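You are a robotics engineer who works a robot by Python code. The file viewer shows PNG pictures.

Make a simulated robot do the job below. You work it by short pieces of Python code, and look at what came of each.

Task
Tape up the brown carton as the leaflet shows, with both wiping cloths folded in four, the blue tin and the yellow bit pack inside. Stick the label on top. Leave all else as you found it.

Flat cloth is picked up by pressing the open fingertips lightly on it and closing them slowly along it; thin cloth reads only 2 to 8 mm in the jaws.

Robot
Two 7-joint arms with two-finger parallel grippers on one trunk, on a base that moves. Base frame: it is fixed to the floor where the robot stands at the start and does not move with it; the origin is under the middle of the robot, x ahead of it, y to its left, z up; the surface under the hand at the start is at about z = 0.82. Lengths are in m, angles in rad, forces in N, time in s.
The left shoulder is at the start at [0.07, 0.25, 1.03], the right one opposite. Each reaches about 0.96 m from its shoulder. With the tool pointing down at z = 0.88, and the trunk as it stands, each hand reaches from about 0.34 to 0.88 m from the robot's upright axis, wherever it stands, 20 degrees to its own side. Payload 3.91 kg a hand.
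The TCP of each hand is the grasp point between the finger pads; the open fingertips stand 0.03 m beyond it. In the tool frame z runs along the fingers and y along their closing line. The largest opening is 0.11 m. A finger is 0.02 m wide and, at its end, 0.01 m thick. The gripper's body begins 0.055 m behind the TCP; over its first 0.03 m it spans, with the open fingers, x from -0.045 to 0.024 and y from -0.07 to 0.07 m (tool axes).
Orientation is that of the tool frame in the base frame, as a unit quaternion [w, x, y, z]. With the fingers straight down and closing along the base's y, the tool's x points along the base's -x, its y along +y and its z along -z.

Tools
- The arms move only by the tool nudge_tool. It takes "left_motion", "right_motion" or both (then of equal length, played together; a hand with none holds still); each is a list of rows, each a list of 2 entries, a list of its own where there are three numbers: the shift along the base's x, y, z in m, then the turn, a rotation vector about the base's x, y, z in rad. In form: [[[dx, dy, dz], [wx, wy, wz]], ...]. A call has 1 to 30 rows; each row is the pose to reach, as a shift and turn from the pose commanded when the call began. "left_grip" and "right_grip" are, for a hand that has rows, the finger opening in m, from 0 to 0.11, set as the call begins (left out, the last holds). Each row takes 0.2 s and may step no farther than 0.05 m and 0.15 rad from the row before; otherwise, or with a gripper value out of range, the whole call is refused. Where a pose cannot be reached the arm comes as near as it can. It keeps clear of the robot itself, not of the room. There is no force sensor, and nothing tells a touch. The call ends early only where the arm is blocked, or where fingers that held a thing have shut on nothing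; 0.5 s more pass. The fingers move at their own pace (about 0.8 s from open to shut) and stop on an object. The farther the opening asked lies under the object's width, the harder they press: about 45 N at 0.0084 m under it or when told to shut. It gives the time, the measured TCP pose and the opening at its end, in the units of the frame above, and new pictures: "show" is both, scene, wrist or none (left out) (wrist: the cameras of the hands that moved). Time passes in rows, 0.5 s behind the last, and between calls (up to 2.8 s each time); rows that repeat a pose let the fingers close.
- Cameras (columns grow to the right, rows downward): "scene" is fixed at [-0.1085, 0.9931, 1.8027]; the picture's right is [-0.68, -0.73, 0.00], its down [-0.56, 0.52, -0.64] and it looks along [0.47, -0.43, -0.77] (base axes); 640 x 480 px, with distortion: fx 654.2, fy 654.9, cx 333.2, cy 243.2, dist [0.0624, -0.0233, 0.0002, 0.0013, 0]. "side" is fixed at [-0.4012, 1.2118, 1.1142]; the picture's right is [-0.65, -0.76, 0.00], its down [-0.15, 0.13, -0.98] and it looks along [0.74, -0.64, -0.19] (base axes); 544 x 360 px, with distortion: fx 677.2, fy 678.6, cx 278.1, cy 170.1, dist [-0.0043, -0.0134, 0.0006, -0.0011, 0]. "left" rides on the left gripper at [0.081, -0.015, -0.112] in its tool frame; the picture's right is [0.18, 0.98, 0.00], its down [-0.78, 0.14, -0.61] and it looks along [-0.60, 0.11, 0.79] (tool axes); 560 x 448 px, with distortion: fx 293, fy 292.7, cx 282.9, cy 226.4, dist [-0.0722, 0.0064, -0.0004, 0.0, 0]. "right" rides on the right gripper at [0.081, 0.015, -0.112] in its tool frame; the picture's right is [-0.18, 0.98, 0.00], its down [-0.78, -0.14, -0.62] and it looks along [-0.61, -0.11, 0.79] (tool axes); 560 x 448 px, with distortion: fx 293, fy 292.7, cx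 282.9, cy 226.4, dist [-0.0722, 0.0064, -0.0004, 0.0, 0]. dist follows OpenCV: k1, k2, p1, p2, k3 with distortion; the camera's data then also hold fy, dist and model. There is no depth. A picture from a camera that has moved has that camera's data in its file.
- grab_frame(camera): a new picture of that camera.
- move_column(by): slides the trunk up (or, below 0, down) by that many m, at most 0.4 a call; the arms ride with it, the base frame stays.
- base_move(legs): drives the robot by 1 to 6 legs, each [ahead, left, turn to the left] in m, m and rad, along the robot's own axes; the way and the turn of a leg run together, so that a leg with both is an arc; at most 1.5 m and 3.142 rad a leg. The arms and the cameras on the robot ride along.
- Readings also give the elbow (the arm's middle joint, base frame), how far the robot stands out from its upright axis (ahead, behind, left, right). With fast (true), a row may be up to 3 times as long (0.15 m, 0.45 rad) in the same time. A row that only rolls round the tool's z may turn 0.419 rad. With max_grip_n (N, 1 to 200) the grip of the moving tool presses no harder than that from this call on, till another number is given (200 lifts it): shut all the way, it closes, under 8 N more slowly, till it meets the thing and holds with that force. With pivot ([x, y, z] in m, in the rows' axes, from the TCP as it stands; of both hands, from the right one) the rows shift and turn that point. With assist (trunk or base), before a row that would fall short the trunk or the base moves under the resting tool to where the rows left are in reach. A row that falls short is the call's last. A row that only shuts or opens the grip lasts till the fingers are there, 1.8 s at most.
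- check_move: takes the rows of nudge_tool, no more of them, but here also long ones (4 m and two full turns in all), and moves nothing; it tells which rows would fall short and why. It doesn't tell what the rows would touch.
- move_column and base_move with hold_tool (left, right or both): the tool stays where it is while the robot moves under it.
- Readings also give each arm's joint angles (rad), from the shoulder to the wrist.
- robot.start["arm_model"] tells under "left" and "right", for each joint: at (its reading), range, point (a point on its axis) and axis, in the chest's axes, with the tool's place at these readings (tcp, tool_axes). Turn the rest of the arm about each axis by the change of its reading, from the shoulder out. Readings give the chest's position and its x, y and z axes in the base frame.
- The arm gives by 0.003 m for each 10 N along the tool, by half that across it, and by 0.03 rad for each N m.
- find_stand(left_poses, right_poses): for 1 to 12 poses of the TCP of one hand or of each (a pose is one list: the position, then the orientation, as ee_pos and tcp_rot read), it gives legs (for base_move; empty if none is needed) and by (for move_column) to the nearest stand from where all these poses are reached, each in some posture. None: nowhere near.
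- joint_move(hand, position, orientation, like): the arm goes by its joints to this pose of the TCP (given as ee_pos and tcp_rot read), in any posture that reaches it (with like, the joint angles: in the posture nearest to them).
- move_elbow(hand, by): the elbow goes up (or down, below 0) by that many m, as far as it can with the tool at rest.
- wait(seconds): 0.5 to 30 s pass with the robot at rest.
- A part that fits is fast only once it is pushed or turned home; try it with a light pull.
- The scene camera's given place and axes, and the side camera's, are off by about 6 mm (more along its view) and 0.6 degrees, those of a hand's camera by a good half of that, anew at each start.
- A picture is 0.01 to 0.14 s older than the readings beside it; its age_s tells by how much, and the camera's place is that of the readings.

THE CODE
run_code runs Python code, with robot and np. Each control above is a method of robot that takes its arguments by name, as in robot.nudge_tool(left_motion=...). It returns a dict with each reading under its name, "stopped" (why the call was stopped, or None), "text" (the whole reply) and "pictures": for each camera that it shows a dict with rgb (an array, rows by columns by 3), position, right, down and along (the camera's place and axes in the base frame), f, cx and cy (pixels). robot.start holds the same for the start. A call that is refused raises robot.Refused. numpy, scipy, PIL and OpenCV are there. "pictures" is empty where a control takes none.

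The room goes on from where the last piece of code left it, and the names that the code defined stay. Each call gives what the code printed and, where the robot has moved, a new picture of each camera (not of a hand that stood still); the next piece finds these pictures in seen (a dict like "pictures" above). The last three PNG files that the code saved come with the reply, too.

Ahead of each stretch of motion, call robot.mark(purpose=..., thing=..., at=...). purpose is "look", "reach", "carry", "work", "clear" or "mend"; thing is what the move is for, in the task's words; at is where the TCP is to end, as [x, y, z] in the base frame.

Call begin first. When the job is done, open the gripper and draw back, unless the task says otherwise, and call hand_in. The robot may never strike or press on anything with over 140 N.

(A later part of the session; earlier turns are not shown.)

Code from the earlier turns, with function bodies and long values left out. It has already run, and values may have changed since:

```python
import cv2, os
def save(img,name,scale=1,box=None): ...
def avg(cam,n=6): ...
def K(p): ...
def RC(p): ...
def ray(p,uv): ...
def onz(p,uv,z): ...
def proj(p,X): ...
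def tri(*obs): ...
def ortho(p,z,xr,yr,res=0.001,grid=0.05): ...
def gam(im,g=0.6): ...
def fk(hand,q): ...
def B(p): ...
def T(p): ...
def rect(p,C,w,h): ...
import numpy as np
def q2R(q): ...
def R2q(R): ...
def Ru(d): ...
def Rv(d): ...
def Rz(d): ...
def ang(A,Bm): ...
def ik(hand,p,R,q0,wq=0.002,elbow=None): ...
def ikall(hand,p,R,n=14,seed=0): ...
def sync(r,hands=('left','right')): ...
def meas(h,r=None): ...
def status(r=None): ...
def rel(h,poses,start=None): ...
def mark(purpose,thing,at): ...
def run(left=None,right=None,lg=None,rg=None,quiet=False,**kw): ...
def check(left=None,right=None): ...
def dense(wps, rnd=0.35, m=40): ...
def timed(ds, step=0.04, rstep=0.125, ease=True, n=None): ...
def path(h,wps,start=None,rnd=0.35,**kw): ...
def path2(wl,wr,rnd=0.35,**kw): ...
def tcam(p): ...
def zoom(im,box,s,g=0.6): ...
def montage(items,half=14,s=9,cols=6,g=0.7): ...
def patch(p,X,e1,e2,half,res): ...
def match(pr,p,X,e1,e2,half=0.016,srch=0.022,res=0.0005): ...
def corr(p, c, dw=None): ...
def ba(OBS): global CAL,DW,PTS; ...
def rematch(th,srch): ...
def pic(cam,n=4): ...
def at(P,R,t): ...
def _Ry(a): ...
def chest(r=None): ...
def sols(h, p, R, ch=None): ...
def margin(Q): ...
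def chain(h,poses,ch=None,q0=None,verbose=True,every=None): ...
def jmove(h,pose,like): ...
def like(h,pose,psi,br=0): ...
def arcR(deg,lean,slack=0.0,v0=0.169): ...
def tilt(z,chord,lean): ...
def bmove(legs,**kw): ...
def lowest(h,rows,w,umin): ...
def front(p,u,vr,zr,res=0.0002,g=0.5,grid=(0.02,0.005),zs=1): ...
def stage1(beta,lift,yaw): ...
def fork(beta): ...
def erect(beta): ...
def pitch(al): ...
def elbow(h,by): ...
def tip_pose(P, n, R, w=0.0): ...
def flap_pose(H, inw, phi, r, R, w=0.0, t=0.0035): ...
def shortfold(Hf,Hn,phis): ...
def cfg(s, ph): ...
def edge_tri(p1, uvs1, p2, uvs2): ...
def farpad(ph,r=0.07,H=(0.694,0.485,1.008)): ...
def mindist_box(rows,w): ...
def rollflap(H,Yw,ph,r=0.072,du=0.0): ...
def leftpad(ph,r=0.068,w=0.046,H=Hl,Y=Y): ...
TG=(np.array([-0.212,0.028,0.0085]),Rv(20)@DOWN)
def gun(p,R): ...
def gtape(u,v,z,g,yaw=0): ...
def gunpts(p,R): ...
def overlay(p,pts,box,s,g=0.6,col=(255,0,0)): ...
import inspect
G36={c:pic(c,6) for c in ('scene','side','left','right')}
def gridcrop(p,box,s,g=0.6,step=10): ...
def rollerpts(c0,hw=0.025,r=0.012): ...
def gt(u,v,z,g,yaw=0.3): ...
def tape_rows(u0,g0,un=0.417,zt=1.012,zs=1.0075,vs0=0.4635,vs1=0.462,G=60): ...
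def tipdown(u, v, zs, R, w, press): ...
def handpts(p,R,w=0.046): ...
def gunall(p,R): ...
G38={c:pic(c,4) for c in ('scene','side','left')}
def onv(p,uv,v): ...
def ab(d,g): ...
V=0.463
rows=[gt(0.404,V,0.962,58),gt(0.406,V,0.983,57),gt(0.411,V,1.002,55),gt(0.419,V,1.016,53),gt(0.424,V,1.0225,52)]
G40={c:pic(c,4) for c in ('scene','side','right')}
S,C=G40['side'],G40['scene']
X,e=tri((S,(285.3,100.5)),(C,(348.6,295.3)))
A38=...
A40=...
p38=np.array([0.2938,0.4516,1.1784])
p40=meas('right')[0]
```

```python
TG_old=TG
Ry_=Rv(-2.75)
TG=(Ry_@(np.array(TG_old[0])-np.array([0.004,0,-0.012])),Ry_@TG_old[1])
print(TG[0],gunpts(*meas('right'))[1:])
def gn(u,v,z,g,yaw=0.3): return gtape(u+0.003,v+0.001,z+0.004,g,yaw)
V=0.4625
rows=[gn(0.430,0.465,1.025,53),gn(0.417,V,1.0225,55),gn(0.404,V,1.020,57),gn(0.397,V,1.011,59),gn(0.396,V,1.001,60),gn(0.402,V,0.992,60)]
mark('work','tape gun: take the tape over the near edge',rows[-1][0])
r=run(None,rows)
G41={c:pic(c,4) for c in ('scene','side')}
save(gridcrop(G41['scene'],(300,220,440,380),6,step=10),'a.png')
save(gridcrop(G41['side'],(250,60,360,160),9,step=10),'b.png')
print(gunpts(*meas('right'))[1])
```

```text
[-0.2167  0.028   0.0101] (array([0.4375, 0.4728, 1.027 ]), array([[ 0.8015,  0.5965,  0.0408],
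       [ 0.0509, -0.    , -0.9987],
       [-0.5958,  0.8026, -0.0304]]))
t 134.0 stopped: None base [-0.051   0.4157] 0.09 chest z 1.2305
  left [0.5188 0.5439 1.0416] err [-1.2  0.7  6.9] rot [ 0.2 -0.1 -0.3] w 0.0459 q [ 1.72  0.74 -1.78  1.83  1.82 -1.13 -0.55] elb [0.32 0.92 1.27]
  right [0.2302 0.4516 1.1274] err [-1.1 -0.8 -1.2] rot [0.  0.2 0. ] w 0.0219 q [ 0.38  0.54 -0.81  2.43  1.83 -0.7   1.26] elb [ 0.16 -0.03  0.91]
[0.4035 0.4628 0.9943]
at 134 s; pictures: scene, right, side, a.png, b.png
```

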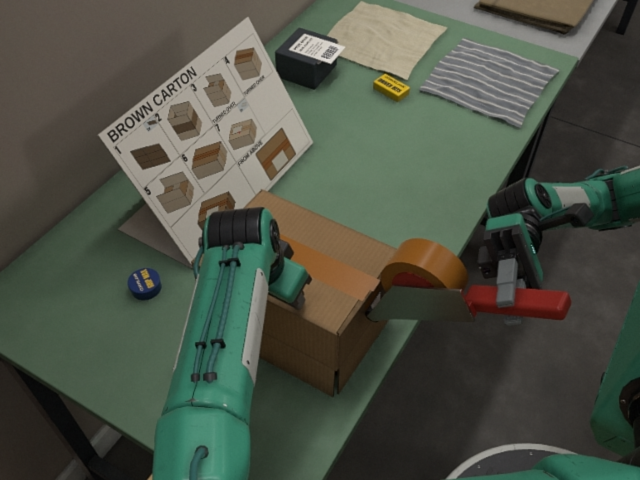

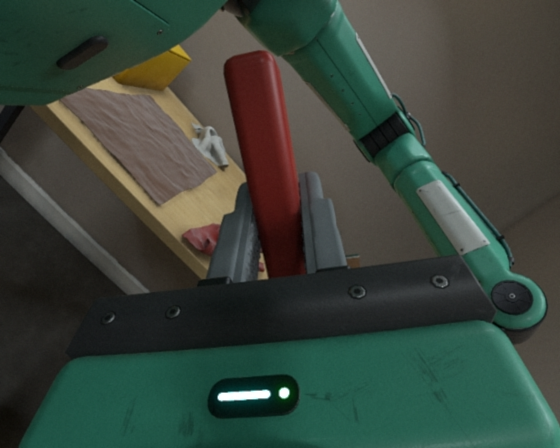

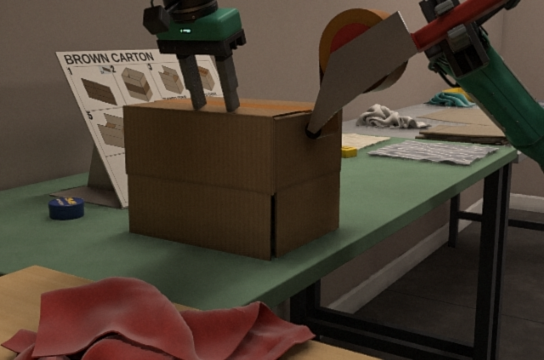

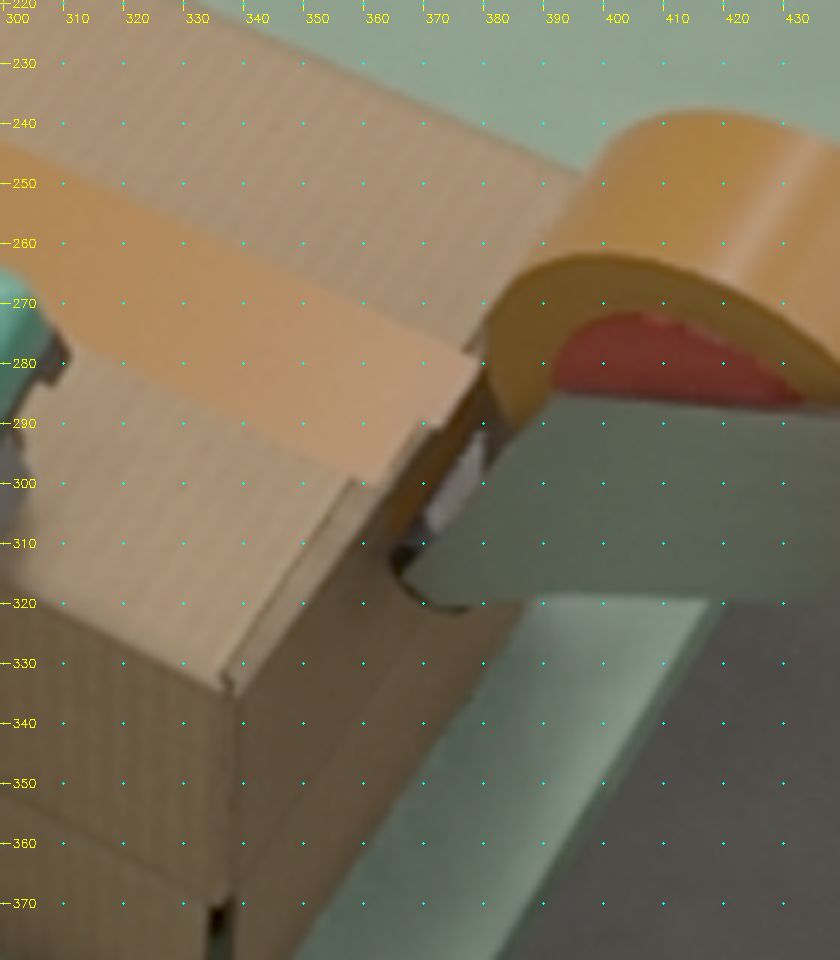

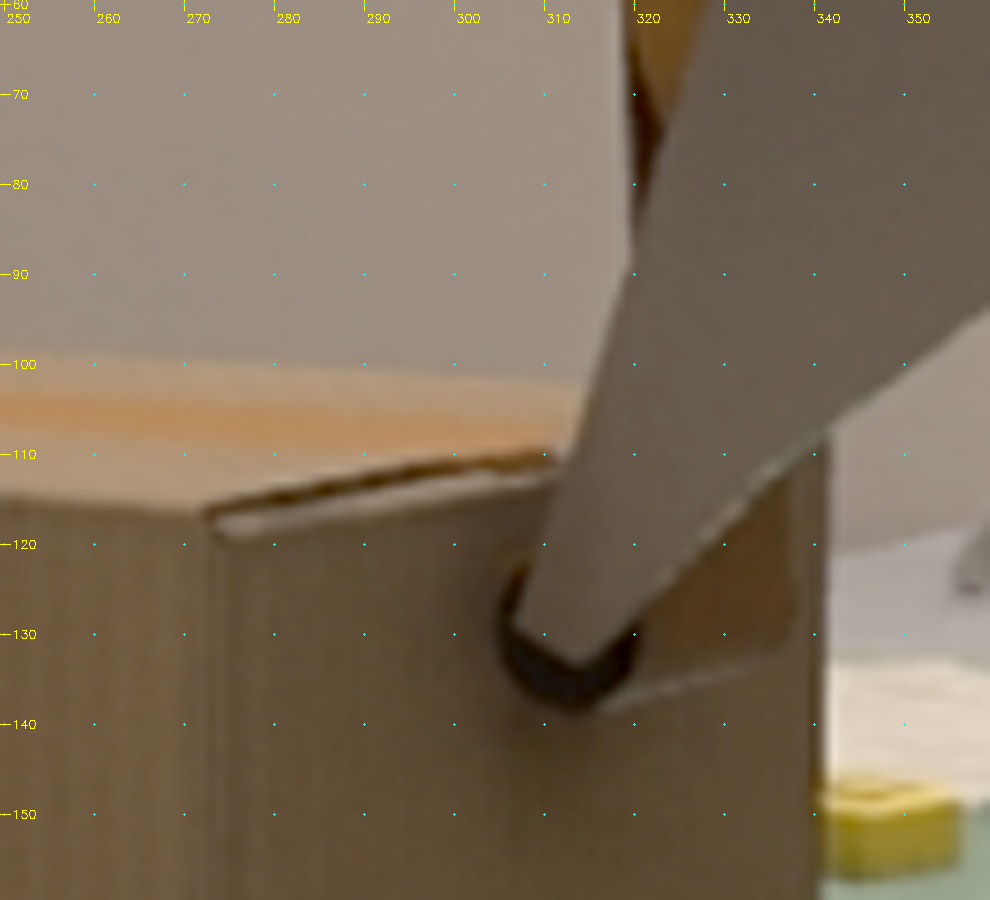

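```python
S,C=G41['side'],G41['scene']
print(tri((S,(312.5,129.7)),(C,(372.2,314.5))))
rows=[gn(0.406,V,1.001,60),gn(0.410,V,1.003,60),gn(0.410,V,0.992,60),gn(0.410,V,0.977,60),gn(0.410,V,0.961,59),gn(0.410,V,0.946,58)]
mark('work','tape gun: lay tape down the near end wall',rows[-1][0])
r=run(None,rows)
G42={c:pic(c,4) for c in ('scene','side')}
save(gridcrop(G42['scene'],(300,240,440,400),6,step=10),'a.png')
save(gridcrop(G42['side'],(250,90,360,200),9,step=10),'b.png')
print(gunpts(*meas('right'))[1])
```

```text
(array([0.4016, 0.4833, 0.9876]), [0.0005, 0.0005])
t 135.6 stopped: None base [-0.051   0.4157] 0.09 chest z 1.2305
  left [0.5191 0.5436 1.0417] err [-0.9  0.4  7. ] rot [ 0.2 -0.2 -0.2] w 0.0459 q [ 1.71  0.74 -1.78  1.83  1.82 -1.13 -0.55] elb [0.32 0.92 1.27]
  right [0.2418 0.4523 1.0885] err [-2.3 -0.2 -0.1] rot [0.2 1.  0.2] w 0.0219 q [ 0.29  0.53 -0.8   2.35  1.92 -0.74  1.11] elb [ 0.14 -0.02  0.9 ]
[0.4081 0.4645 0.9469]
at 136 s; pictures: scene, right, side, a.png, b.png
```

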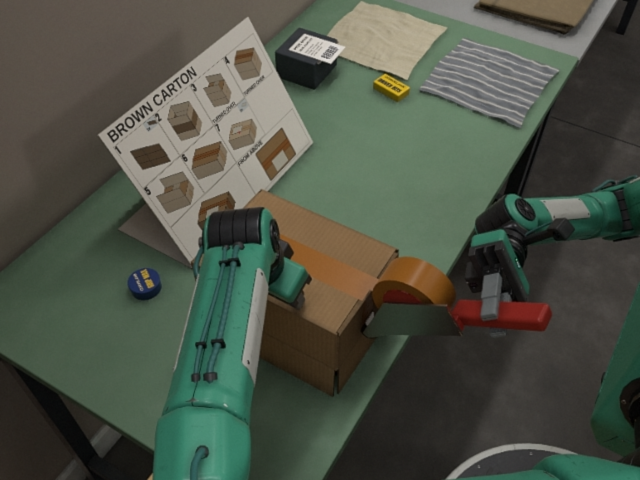

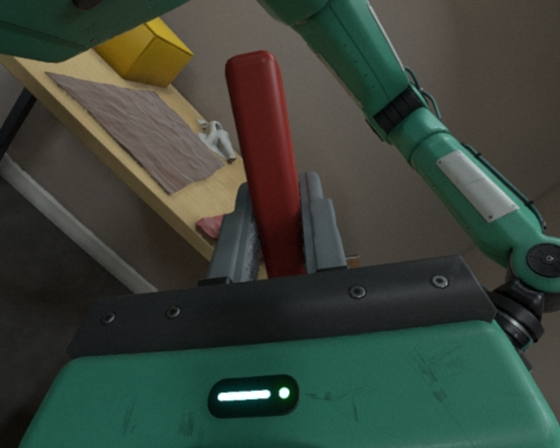

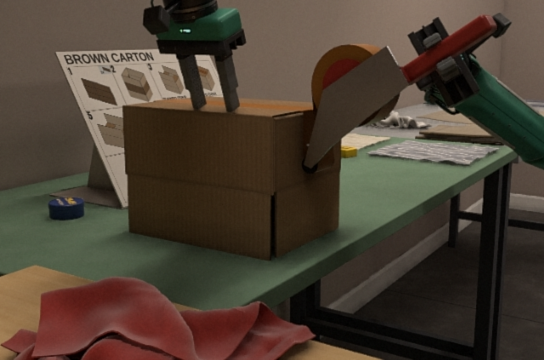

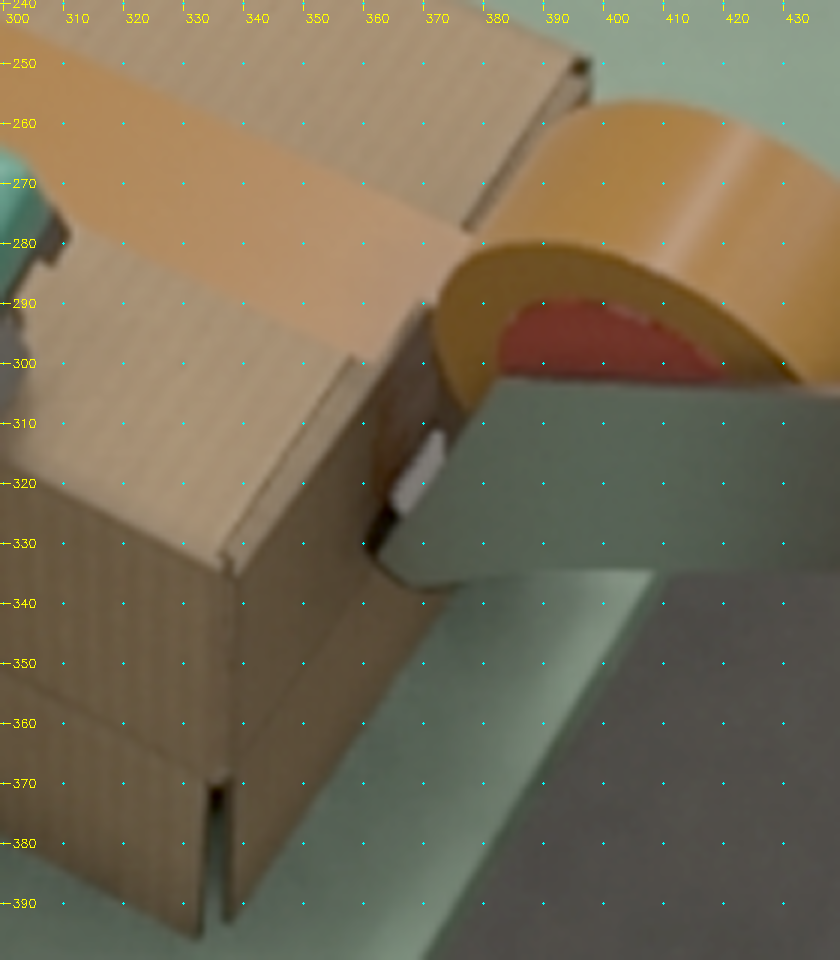

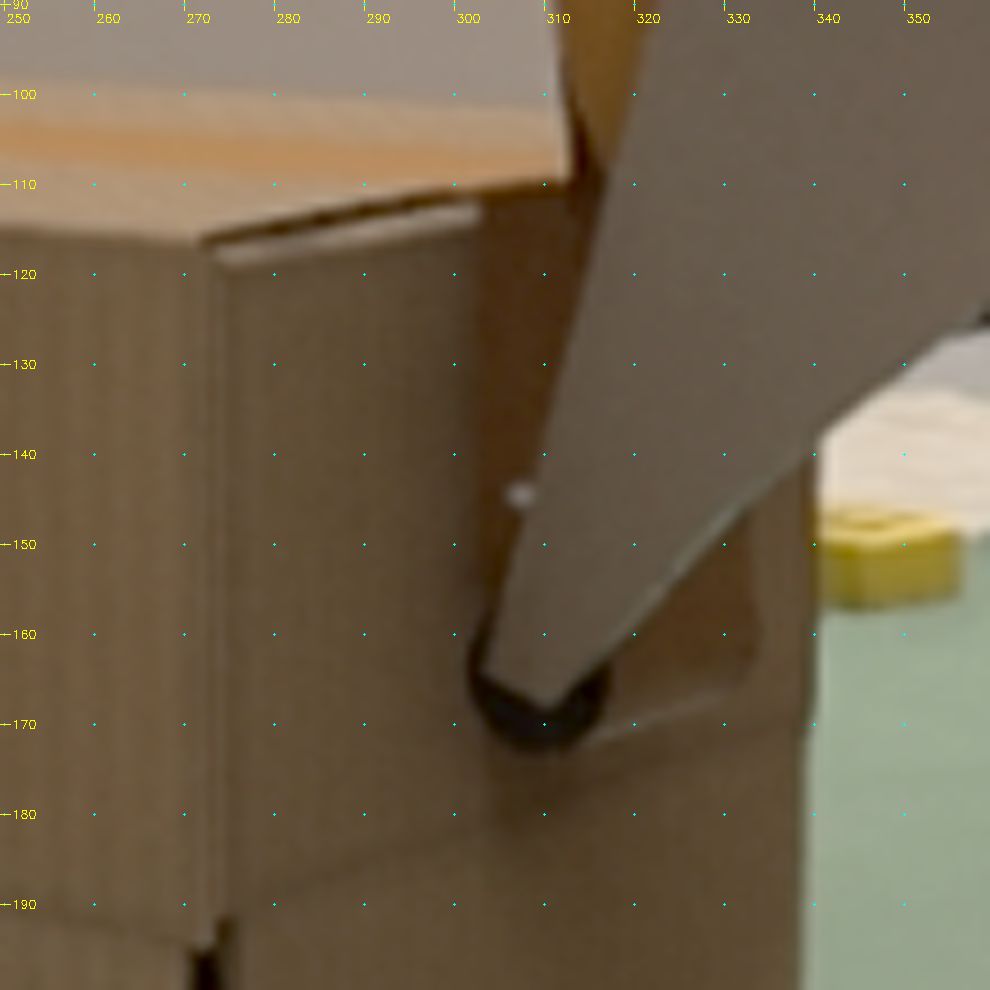

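```python
rows=[gn(0.409,V,0.946,g) for g in (52,46,40,35,31)]
mark('work','tape gun: cut the tape with its blade',rows[-1][0])
r=run(None,rows)
G43={c:pic(c,4) for c in ('scene','side')}
save(gridcrop(G43['scene'],(300,240,440,400),6,step=10),'a.png')
save(gridcrop(G43['side'],(250,90,360,200),9,step=10),'b.png')
print(gunpts(*meas('right'))[1])
```

```text
t 137.1 stopped: None base [-0.0511  0.4157] 0.09 chest z 1.2309
  left [0.5207 0.5446 1.0419] err [0.7 1.3 7.2] rot [ 0.3 -0.7 -0.2] w 0.0453 q [ 1.71  0.74 -1.78  1.83  1.82 -1.13 -0.55] elb [0.32 0.92 1.27]
  right [0.3178 0.4522 1.1541] err [-6.6 -0.7  3.9] rot [-0.3  1.1  0.3] w 0.0219 q [ 0.49  0.51 -0.76  2.26  2.04 -0.61  1.64] elb [ 0.2  -0.02  0.92]
[0.4015 0.4622 0.9522]
at 137 s; pictures: scene, right, side, a.png, b.png
```

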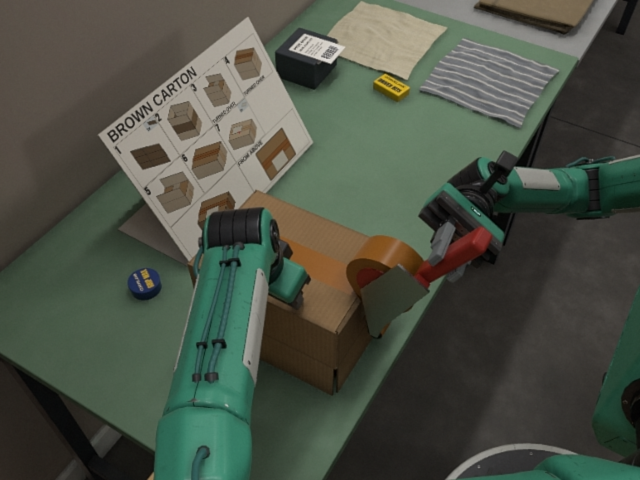

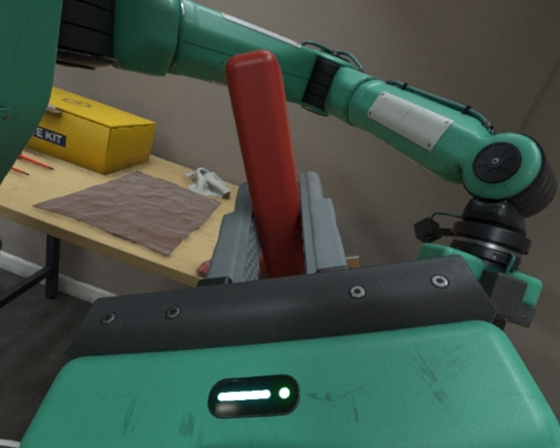

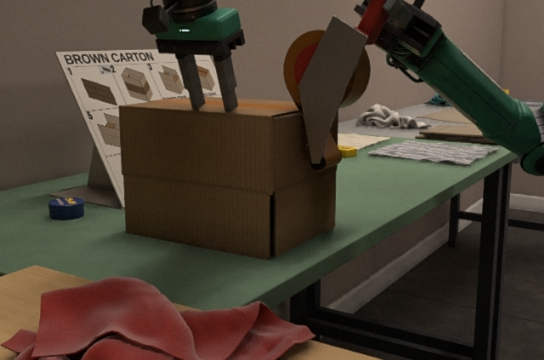

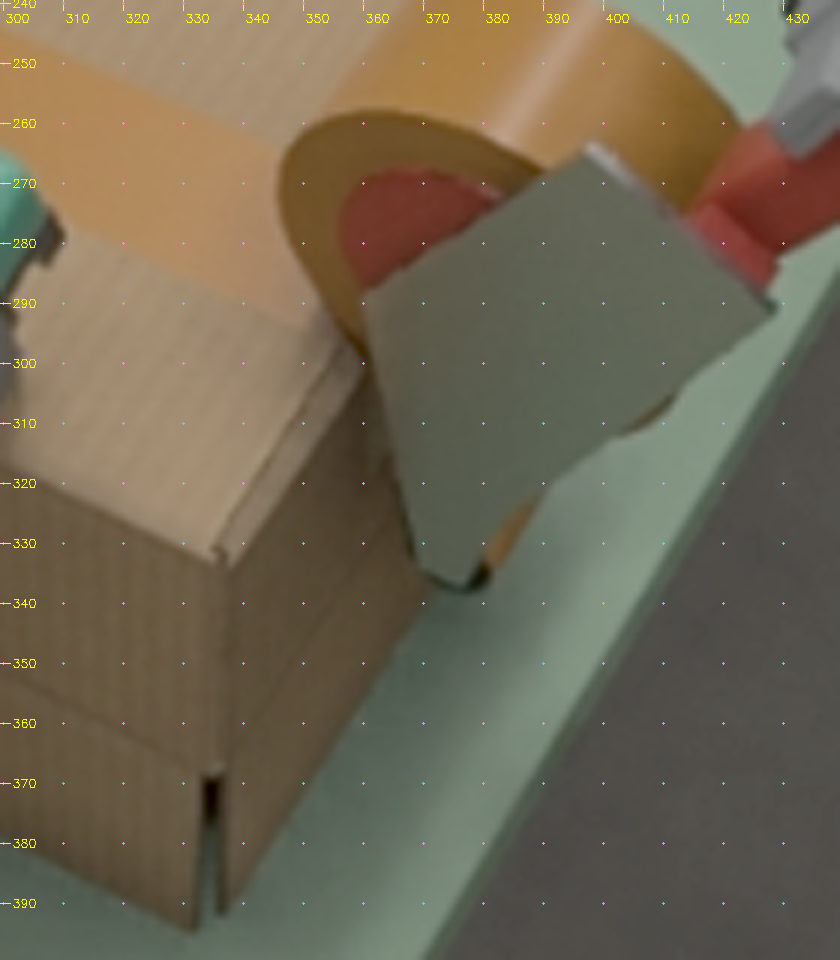

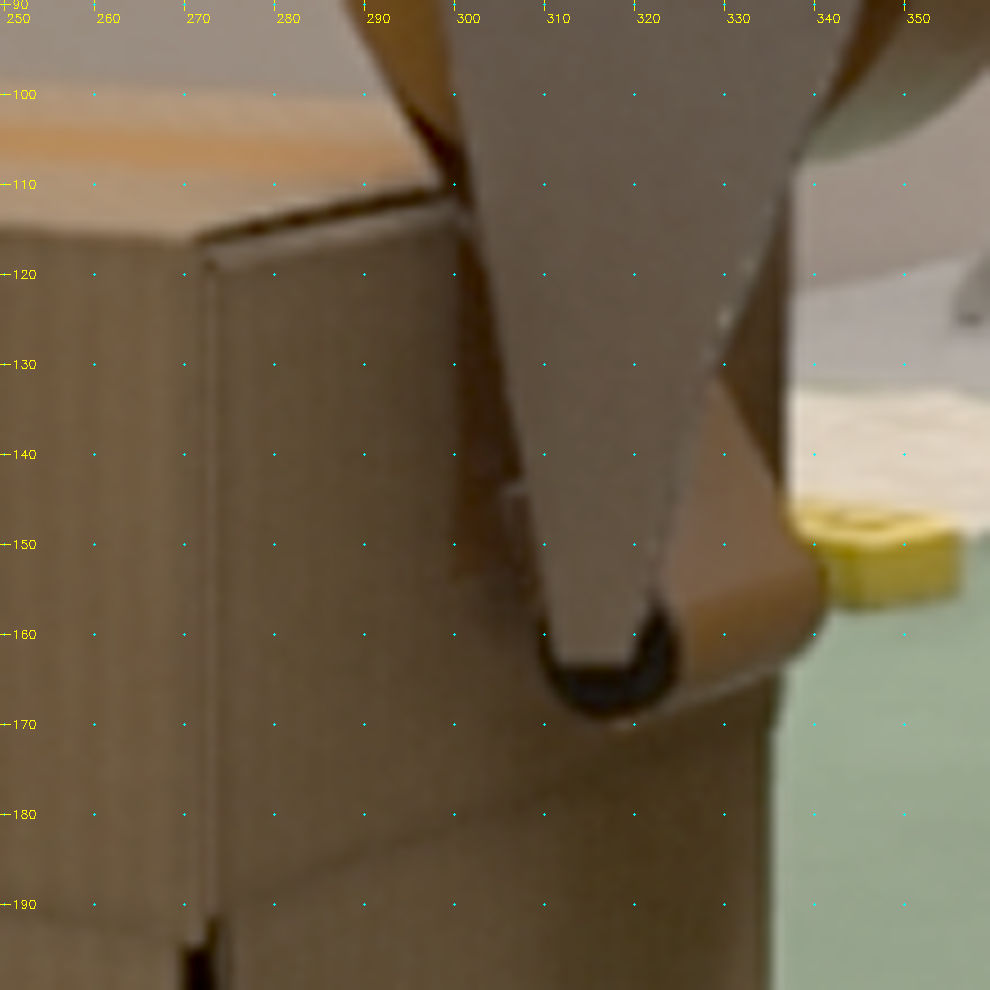

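```python
S=pic('side',12);C=pic('scene',12)
def enh(p,box,s,lo=2,hi=98):
    im=p['rgb'][box[1]:box[3],box[0]:box[2]].astype(float)
    a,b=np.percentile(im,lo),np.percentile(im,hi)
    im=np.clip((im-a)/(b-a),0,1)**0.7*255
    return cv2.resize(im.astype(np.uint8),None,fx=s,fy=s,interpolation=cv2.INTER_CUBIC)
save(np.hstack([enh(S,(285,125,330,180),14),enh(C,(345,290,390,345),14)]),'a.png')
```

```text
at 137 s; pictures: a.png
```

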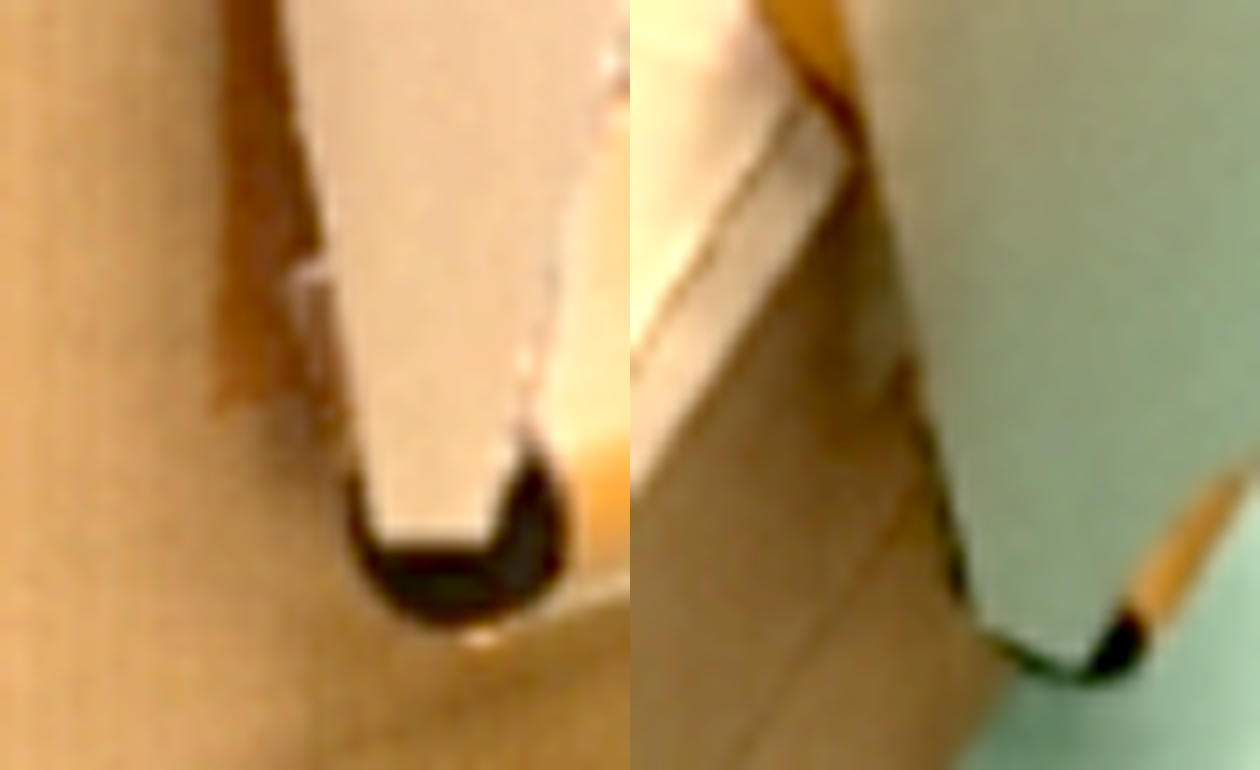

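```python
rows=[gn(0.398,V,0.949,35),gn(0.382,V-0.004,0.962,40),gn(0.372,V-0.012,0.99,44)]
print(check(None,rows)['text'])
mark('clear','tape gun: draw it off the carton',rows[-1][0])
r=run(None,rows)
G44={c:pic(c,6) for c in ('scene','side','left')}
save(gridcrop(G44['scene'],(300,240,440,400),6,step=10),'a.png')
save(gridcrop(G44['side'],(250,90,360,200),9,step=10),'b.png')
save(gam(G44['left']['rgb'],0.7),'c.png',2)
```

```text
every row is in reach
every row is in reach
t 138.6 stopped: None base [-0.051   0.4157] 0.09 chest z 1.2305
  left [0.521  0.5442 1.0417] err [1.  0.9 7. ] rot [ 0.1 -0.3 -0.3] w 0.0456 q [ 1.71  0.74 -1.78  1.83  1.82 -1.13 -0.55] elb [0.32 0.92 1.27]
  right [0.2438 0.4406 1.1692] err [-0.9 -0.1 -0.2] rot [-0.1 -0.1  0.1] w 0.0219 q [ 0.47  0.58 -0.8   2.46  1.87 -0.57  1.6 ] elb [ 0.19 -0.04  0.93]
at 139 s; pictures: scene, right, side, a.png, b.png, c.png
```

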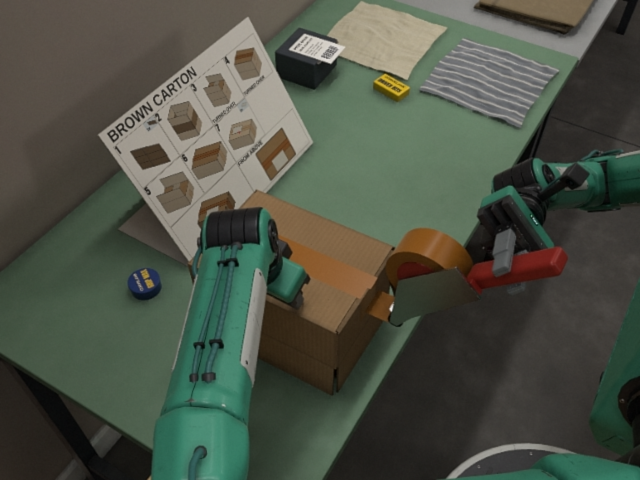

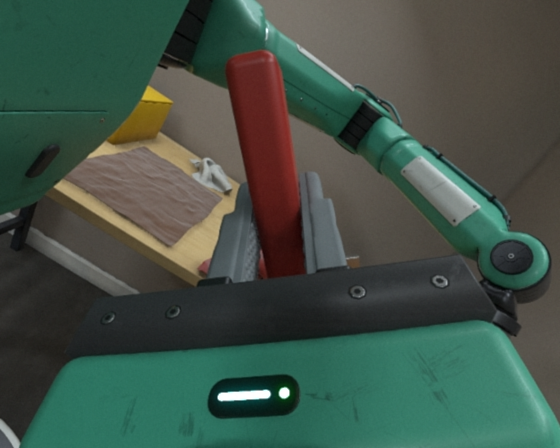

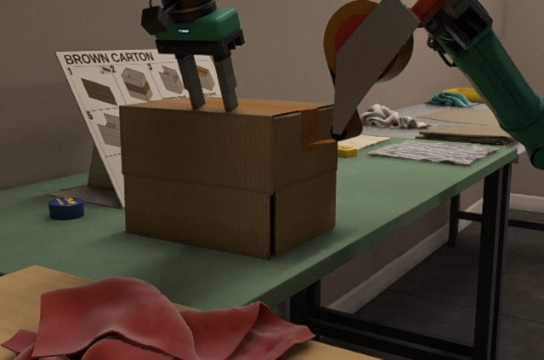

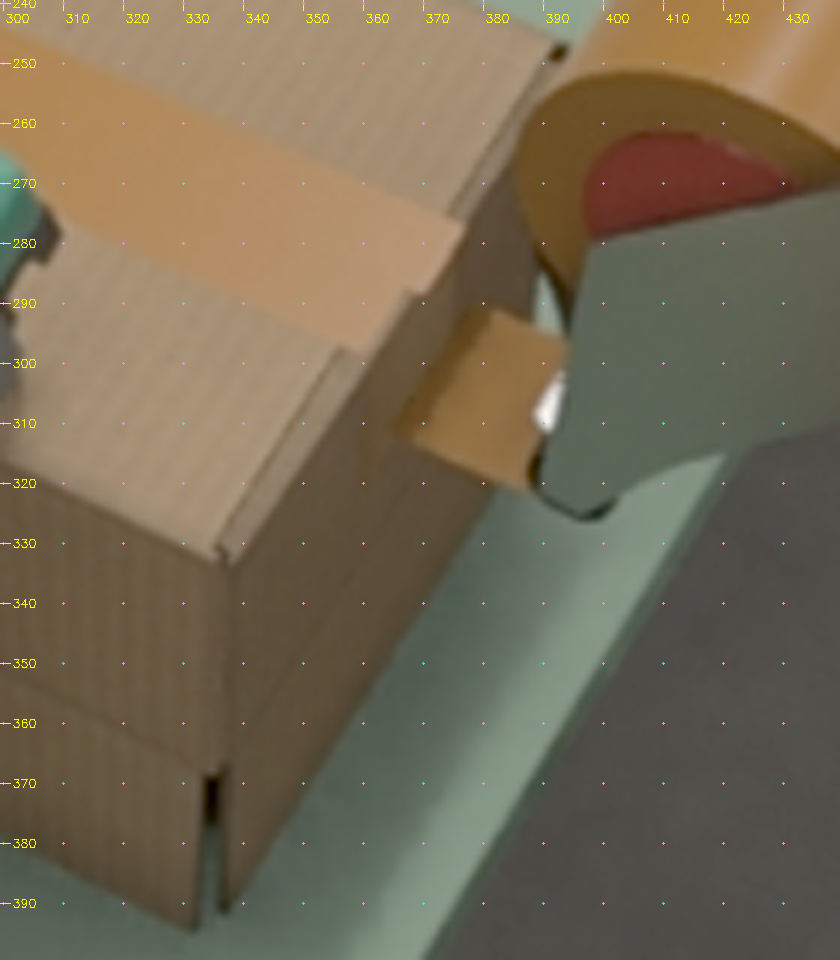

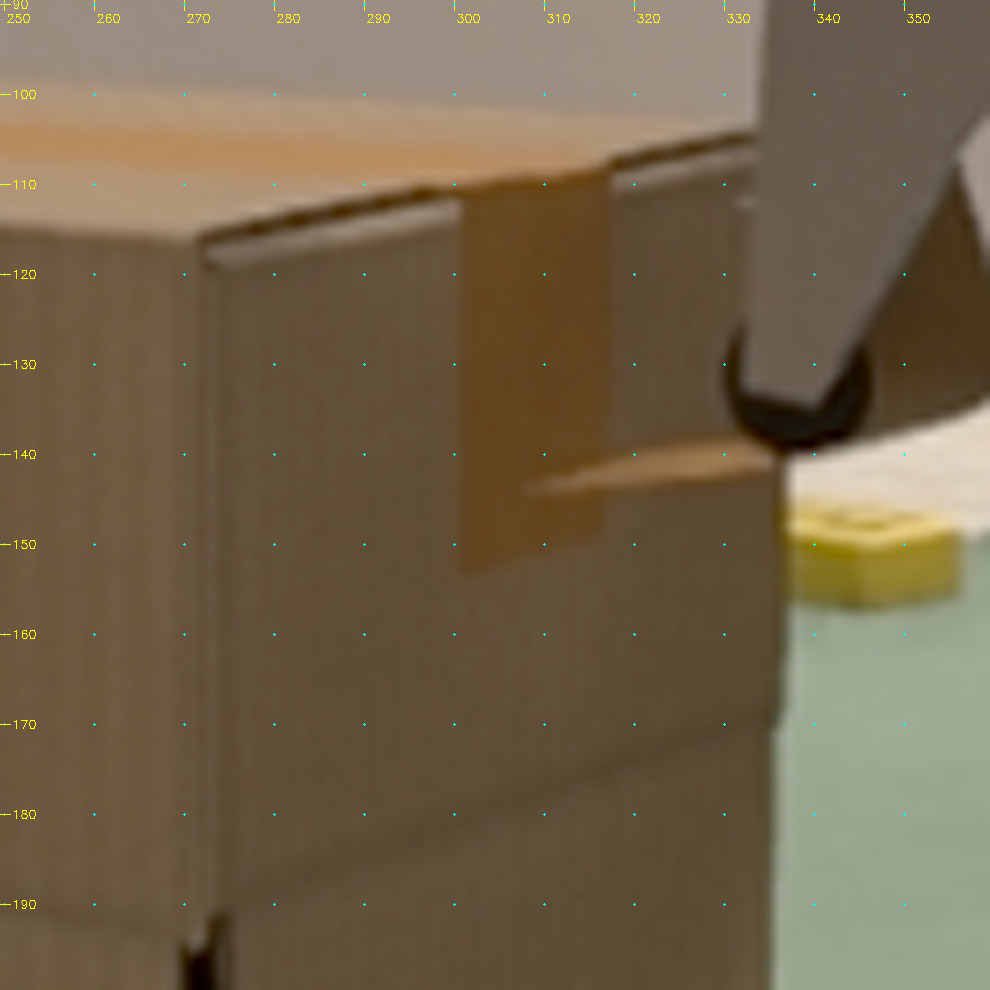

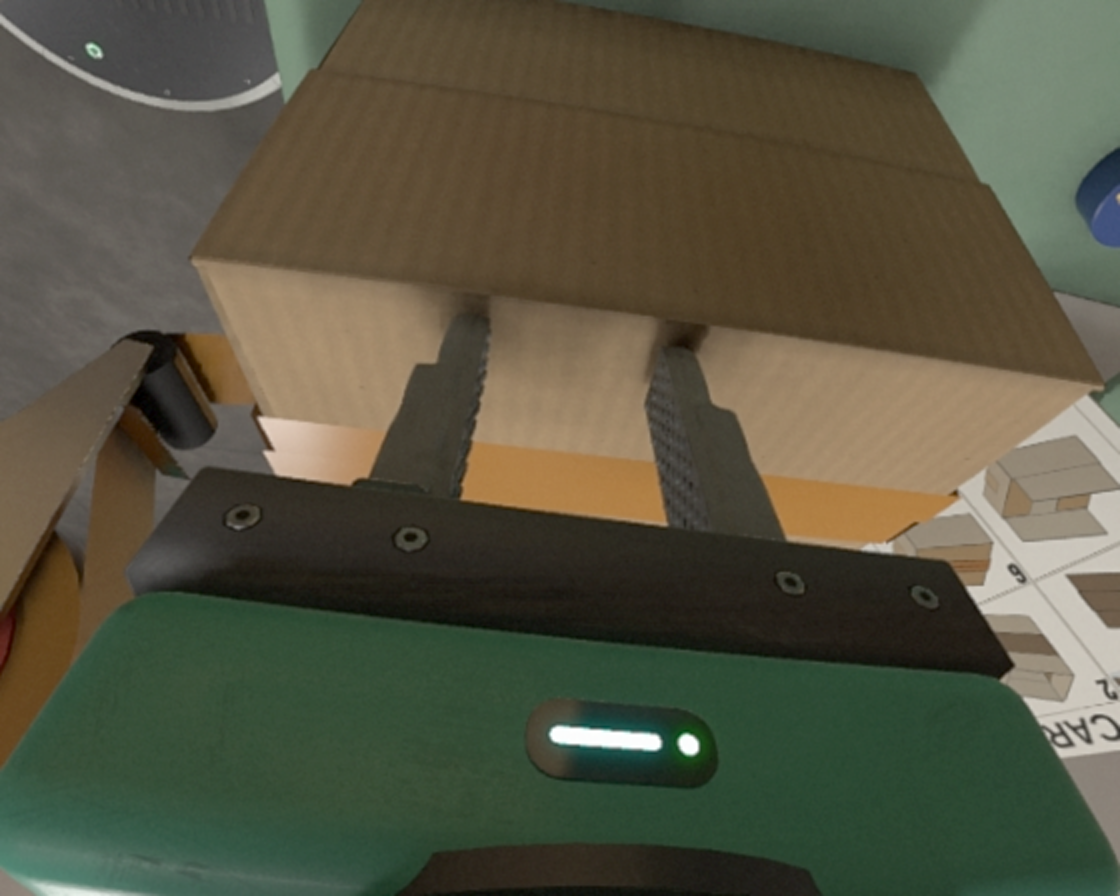

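```python
S,C=pic('side',12),pic('scene',12)
print('vertex L',tri((S,(307.8,144)),(C,(365,311.5))))
print('tape end L',tri((S,(300.5,153.8)),(C,(359.5,320))))
print('tape top L',tri((S,(300.7,110.5)),(C,(360,298))))
print('roller',tri((S,(338.3,131.3)),(C,(395,319))))
print('corners',tri((S,(273,119)),(C,(336.5,334))),tri((S,(336.5,107.5)),(C,(394.3,249.5))))
save(np.hstack([enh(S,(290,100,350,165),11,1,90),enh(C,(350,270,410,335),11,1,95)]),'a.png')
print(gunpts(*meas('right'))[1])
```

```text
vertex L (array([0.4187, 0.4693, 0.9647]), [0.0011, 0.0011])
tape end L (array([0.4227, 0.4804, 0.9523]), [0.0002, 0.0002])
tape top L (array([0.423 , 0.4814, 1.0119]), [0.0009, 0.0009])
roller (array([0.369 , 0.4719, 0.9865]), [0.0002, 0.0002])
corners (array([0.4227, 0.5503, 1.0075]), [0.0005, 0.0005]) (array([0.4256, 0.3691, 1.0059]), [0.0005, 0.0005])
[0.3743 0.4514 0.994 ]
at 139 s; pictures: a.png
```

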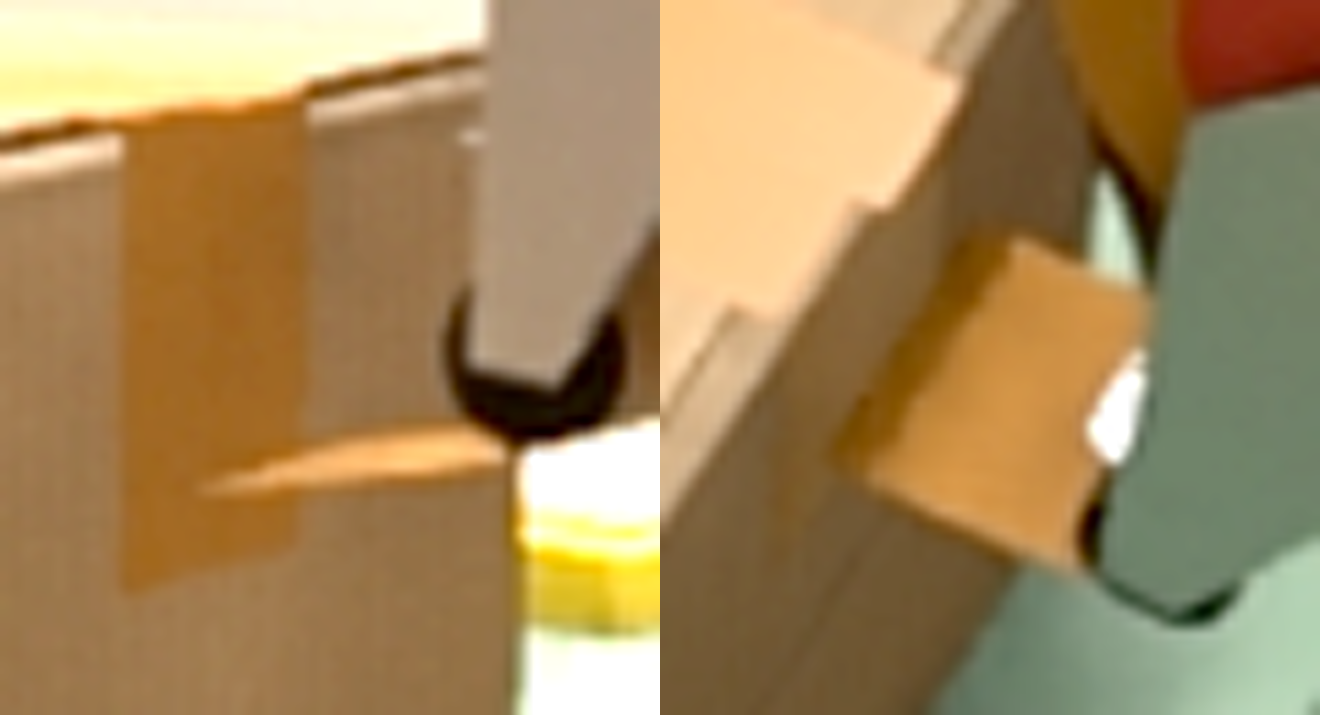

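```python
Lc=pic('left',12)
save(gridcrop(Lc,(50,140,160,250),9,g=0.6,step=10),'a.png')
save(np.hstack([gridcrop(C,(350,275,410,335),14,g=0.7,step=10),gridcrop(S,(295,110,355,170),14,g=0.5,step=10)]),'b.png')
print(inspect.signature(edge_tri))
```

```text
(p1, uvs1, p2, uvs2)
at 139 s; pictures: a.png, b.png
```

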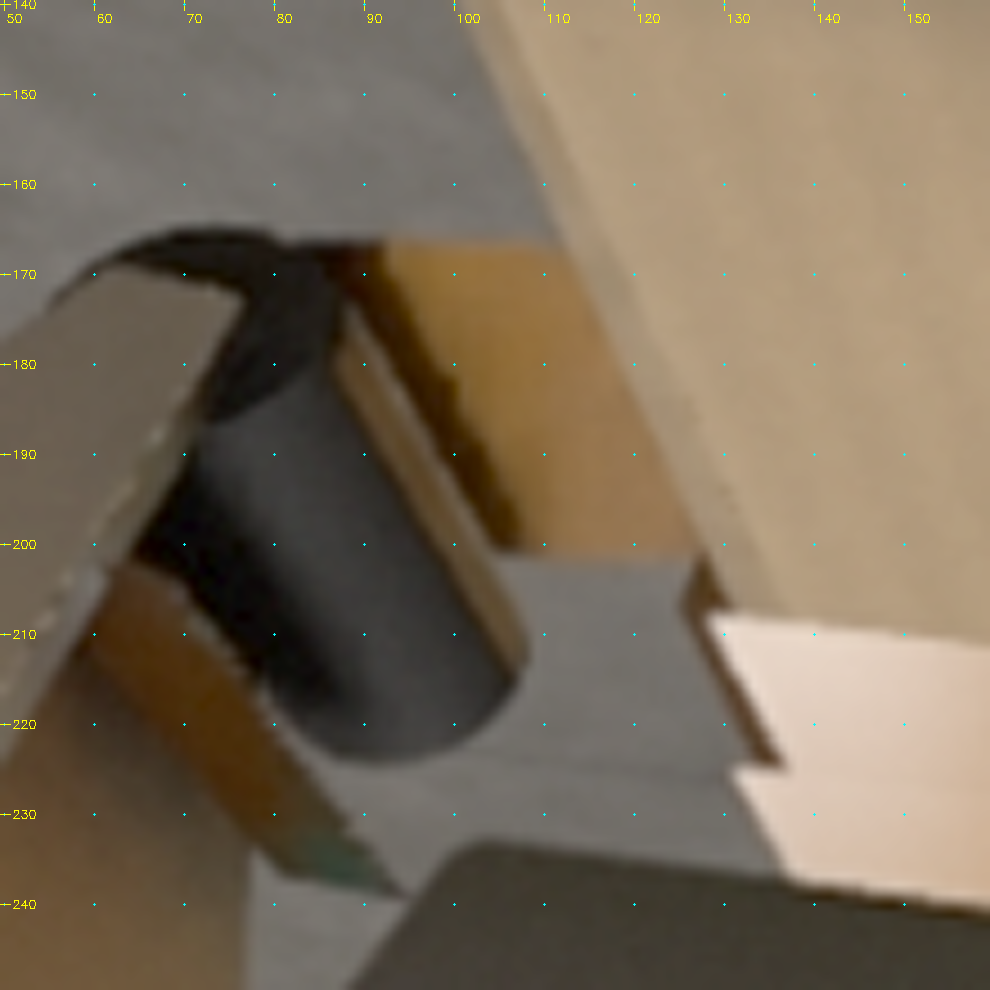

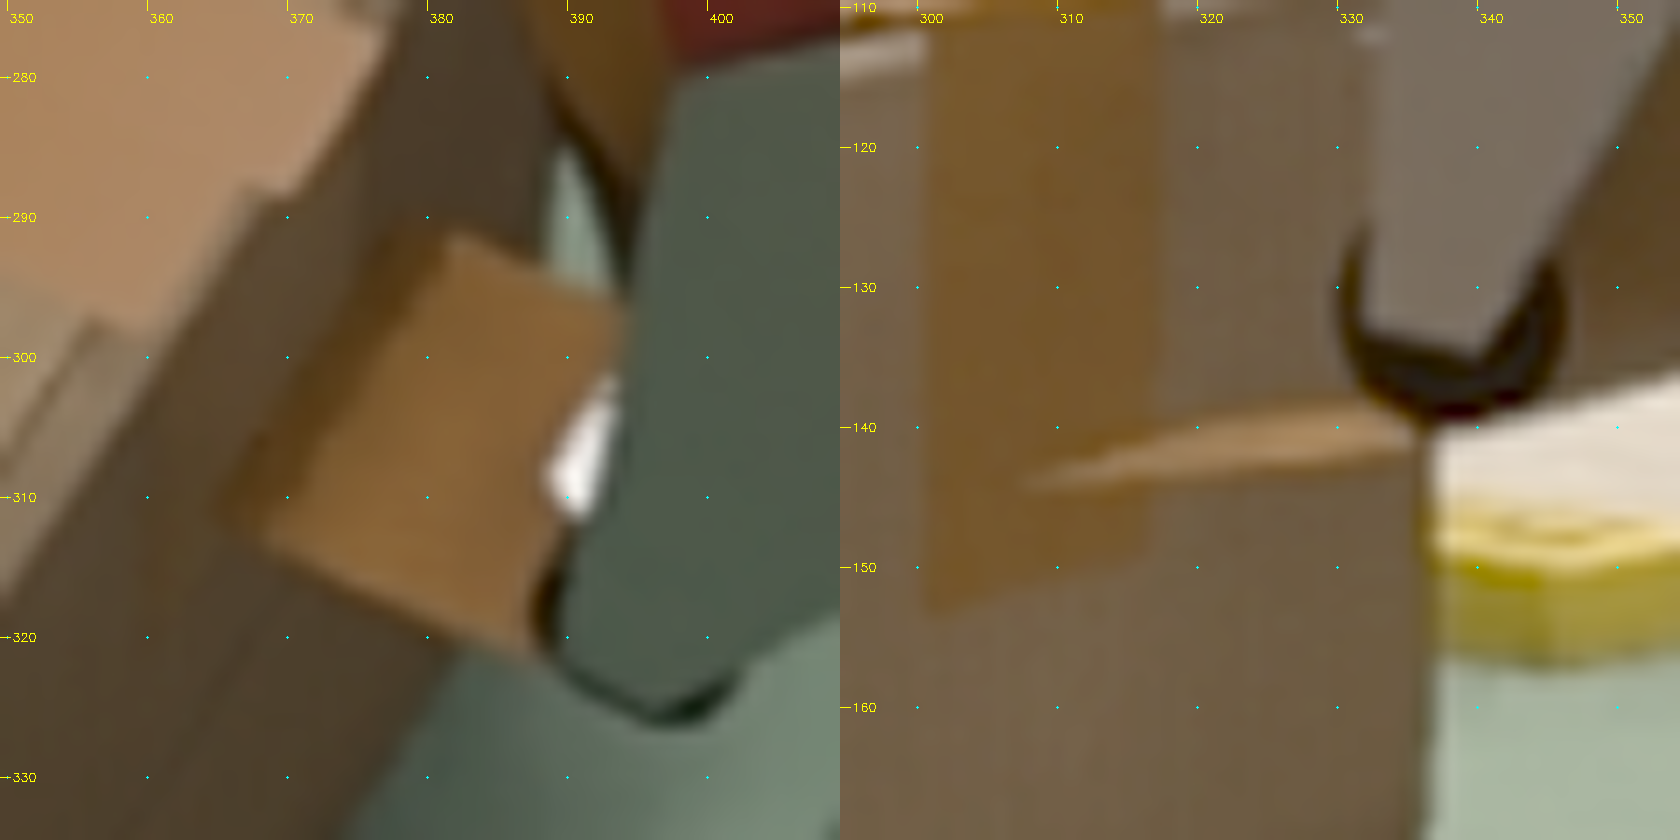

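```python
print('shadow corner L',tri((S,(308,144.3)),(C,(368.5,312.3))))
print('shadow corner R',tri((S,(324,139)),(C,(381.5,291))))
for sx in (300.5,302,304,306): print(sx,tri((S,(sx,144.8)),(C,(365,311))))
print('roller by left cam',proj(Lc,[[0.369,0.4719,0.9865],[0.4227,0.5503,1.0075],[0.423,0.4814,1.0119]]))
print(edge_tri(C,[(370,313.2),(384,320)],Lc,[(93,166.5),(111,167)]))
print(edge_tri(C,[(382,291),(393,296.3)],Lc,[(106,201),(126,202)]))
for uv in [(365,311),(377,290)]:
    o,d=ray(C,uv);print(o+d*(0.4227-o[0])/d[0],o+d*(0.4237-o[0])/d[0])
```

```text
shadow corner L (array([0.4155, 0.4692, 0.9647]), [0.0014, 0.0014])
shadow corner R (array([0.4163, 0.4239, 0.9661]), [0.0005, 0.0005])
300.5 (array([0.4237, 0.4707, 0.9637]), [0.004, 0.004])
302 (array([0.4229, 0.4701, 0.9636]), [0.0029, 0.0029])
304 (array([0.4217, 0.4692, 0.9635]), [0.0016, 0.0016])
306 (array([0.4206, 0.4684, 0.9634]), [0.0002, 0.0002])
roller by left cam [[ 72.614  176.9803]
 [ 96.0637 122.1112]
 [129.7898 207.418 ]]
(array([0.5318, 0.4488, 0.9306]), array([ 0.9404, -0.1719, -0.2934]))
(array([0.5361, 0.4093, 0.9458]), array([ 0.9712, -0.134 , -0.1972]))
[0.4227 0.4636 0.9557] [0.4237 0.4615 0.9523]
[0.4227 0.4258 0.9665] [0.4237 0.4236 0.9631]
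at 139 s; pictures: none, as the robot has not moved
```

```python
rows=[gn(0.372,V-0.025,0.99,45),gn(0.372,V-0.038,0.99,46)]
mark('clear','tape gun: draw it off the carton',rows[-1][0])
r=run(None,rows)
G45={c:pic(c,8) for c in ('scene','side','left')}
S,C,Lc=G45['side'],G45['scene'],G45['left']
save(np.hstack([gridcrop(C,(350,255,430,335),10,g=0.7,step=10),gridcrop(S,(295,100,375,180),10,g=0.5,step=10)]),'a.png')
save(gridcrop(Lc,(50,140,160,260),8,g=0.6,step=10),'b.png')
```

```text
t 139.4 stopped: None base [-0.051   0.4157] 0.09 chest z 1.2304
  left [0.5209 0.5441 1.0418] err [0.9 0.8 7.1] rot [ 0.1 -0.3 -0.3] w 0.0456 q [ 1.71  0.74 -1.78  1.83  1.82 -1.13 -0.55] elb [0.32 0.92 1.27]
  right [0.2368 0.4138 1.1648] err [-1.8 -0.9  0.1] rot [ 0.  -0.4 -0.1] w 0.0219 q [ 0.39  0.64 -0.71  2.5   1.97 -0.62  1.48] elb [ 0.16 -0.06  0.93]
at 139 s; pictures: scene, right, side, a.png, b.png
```

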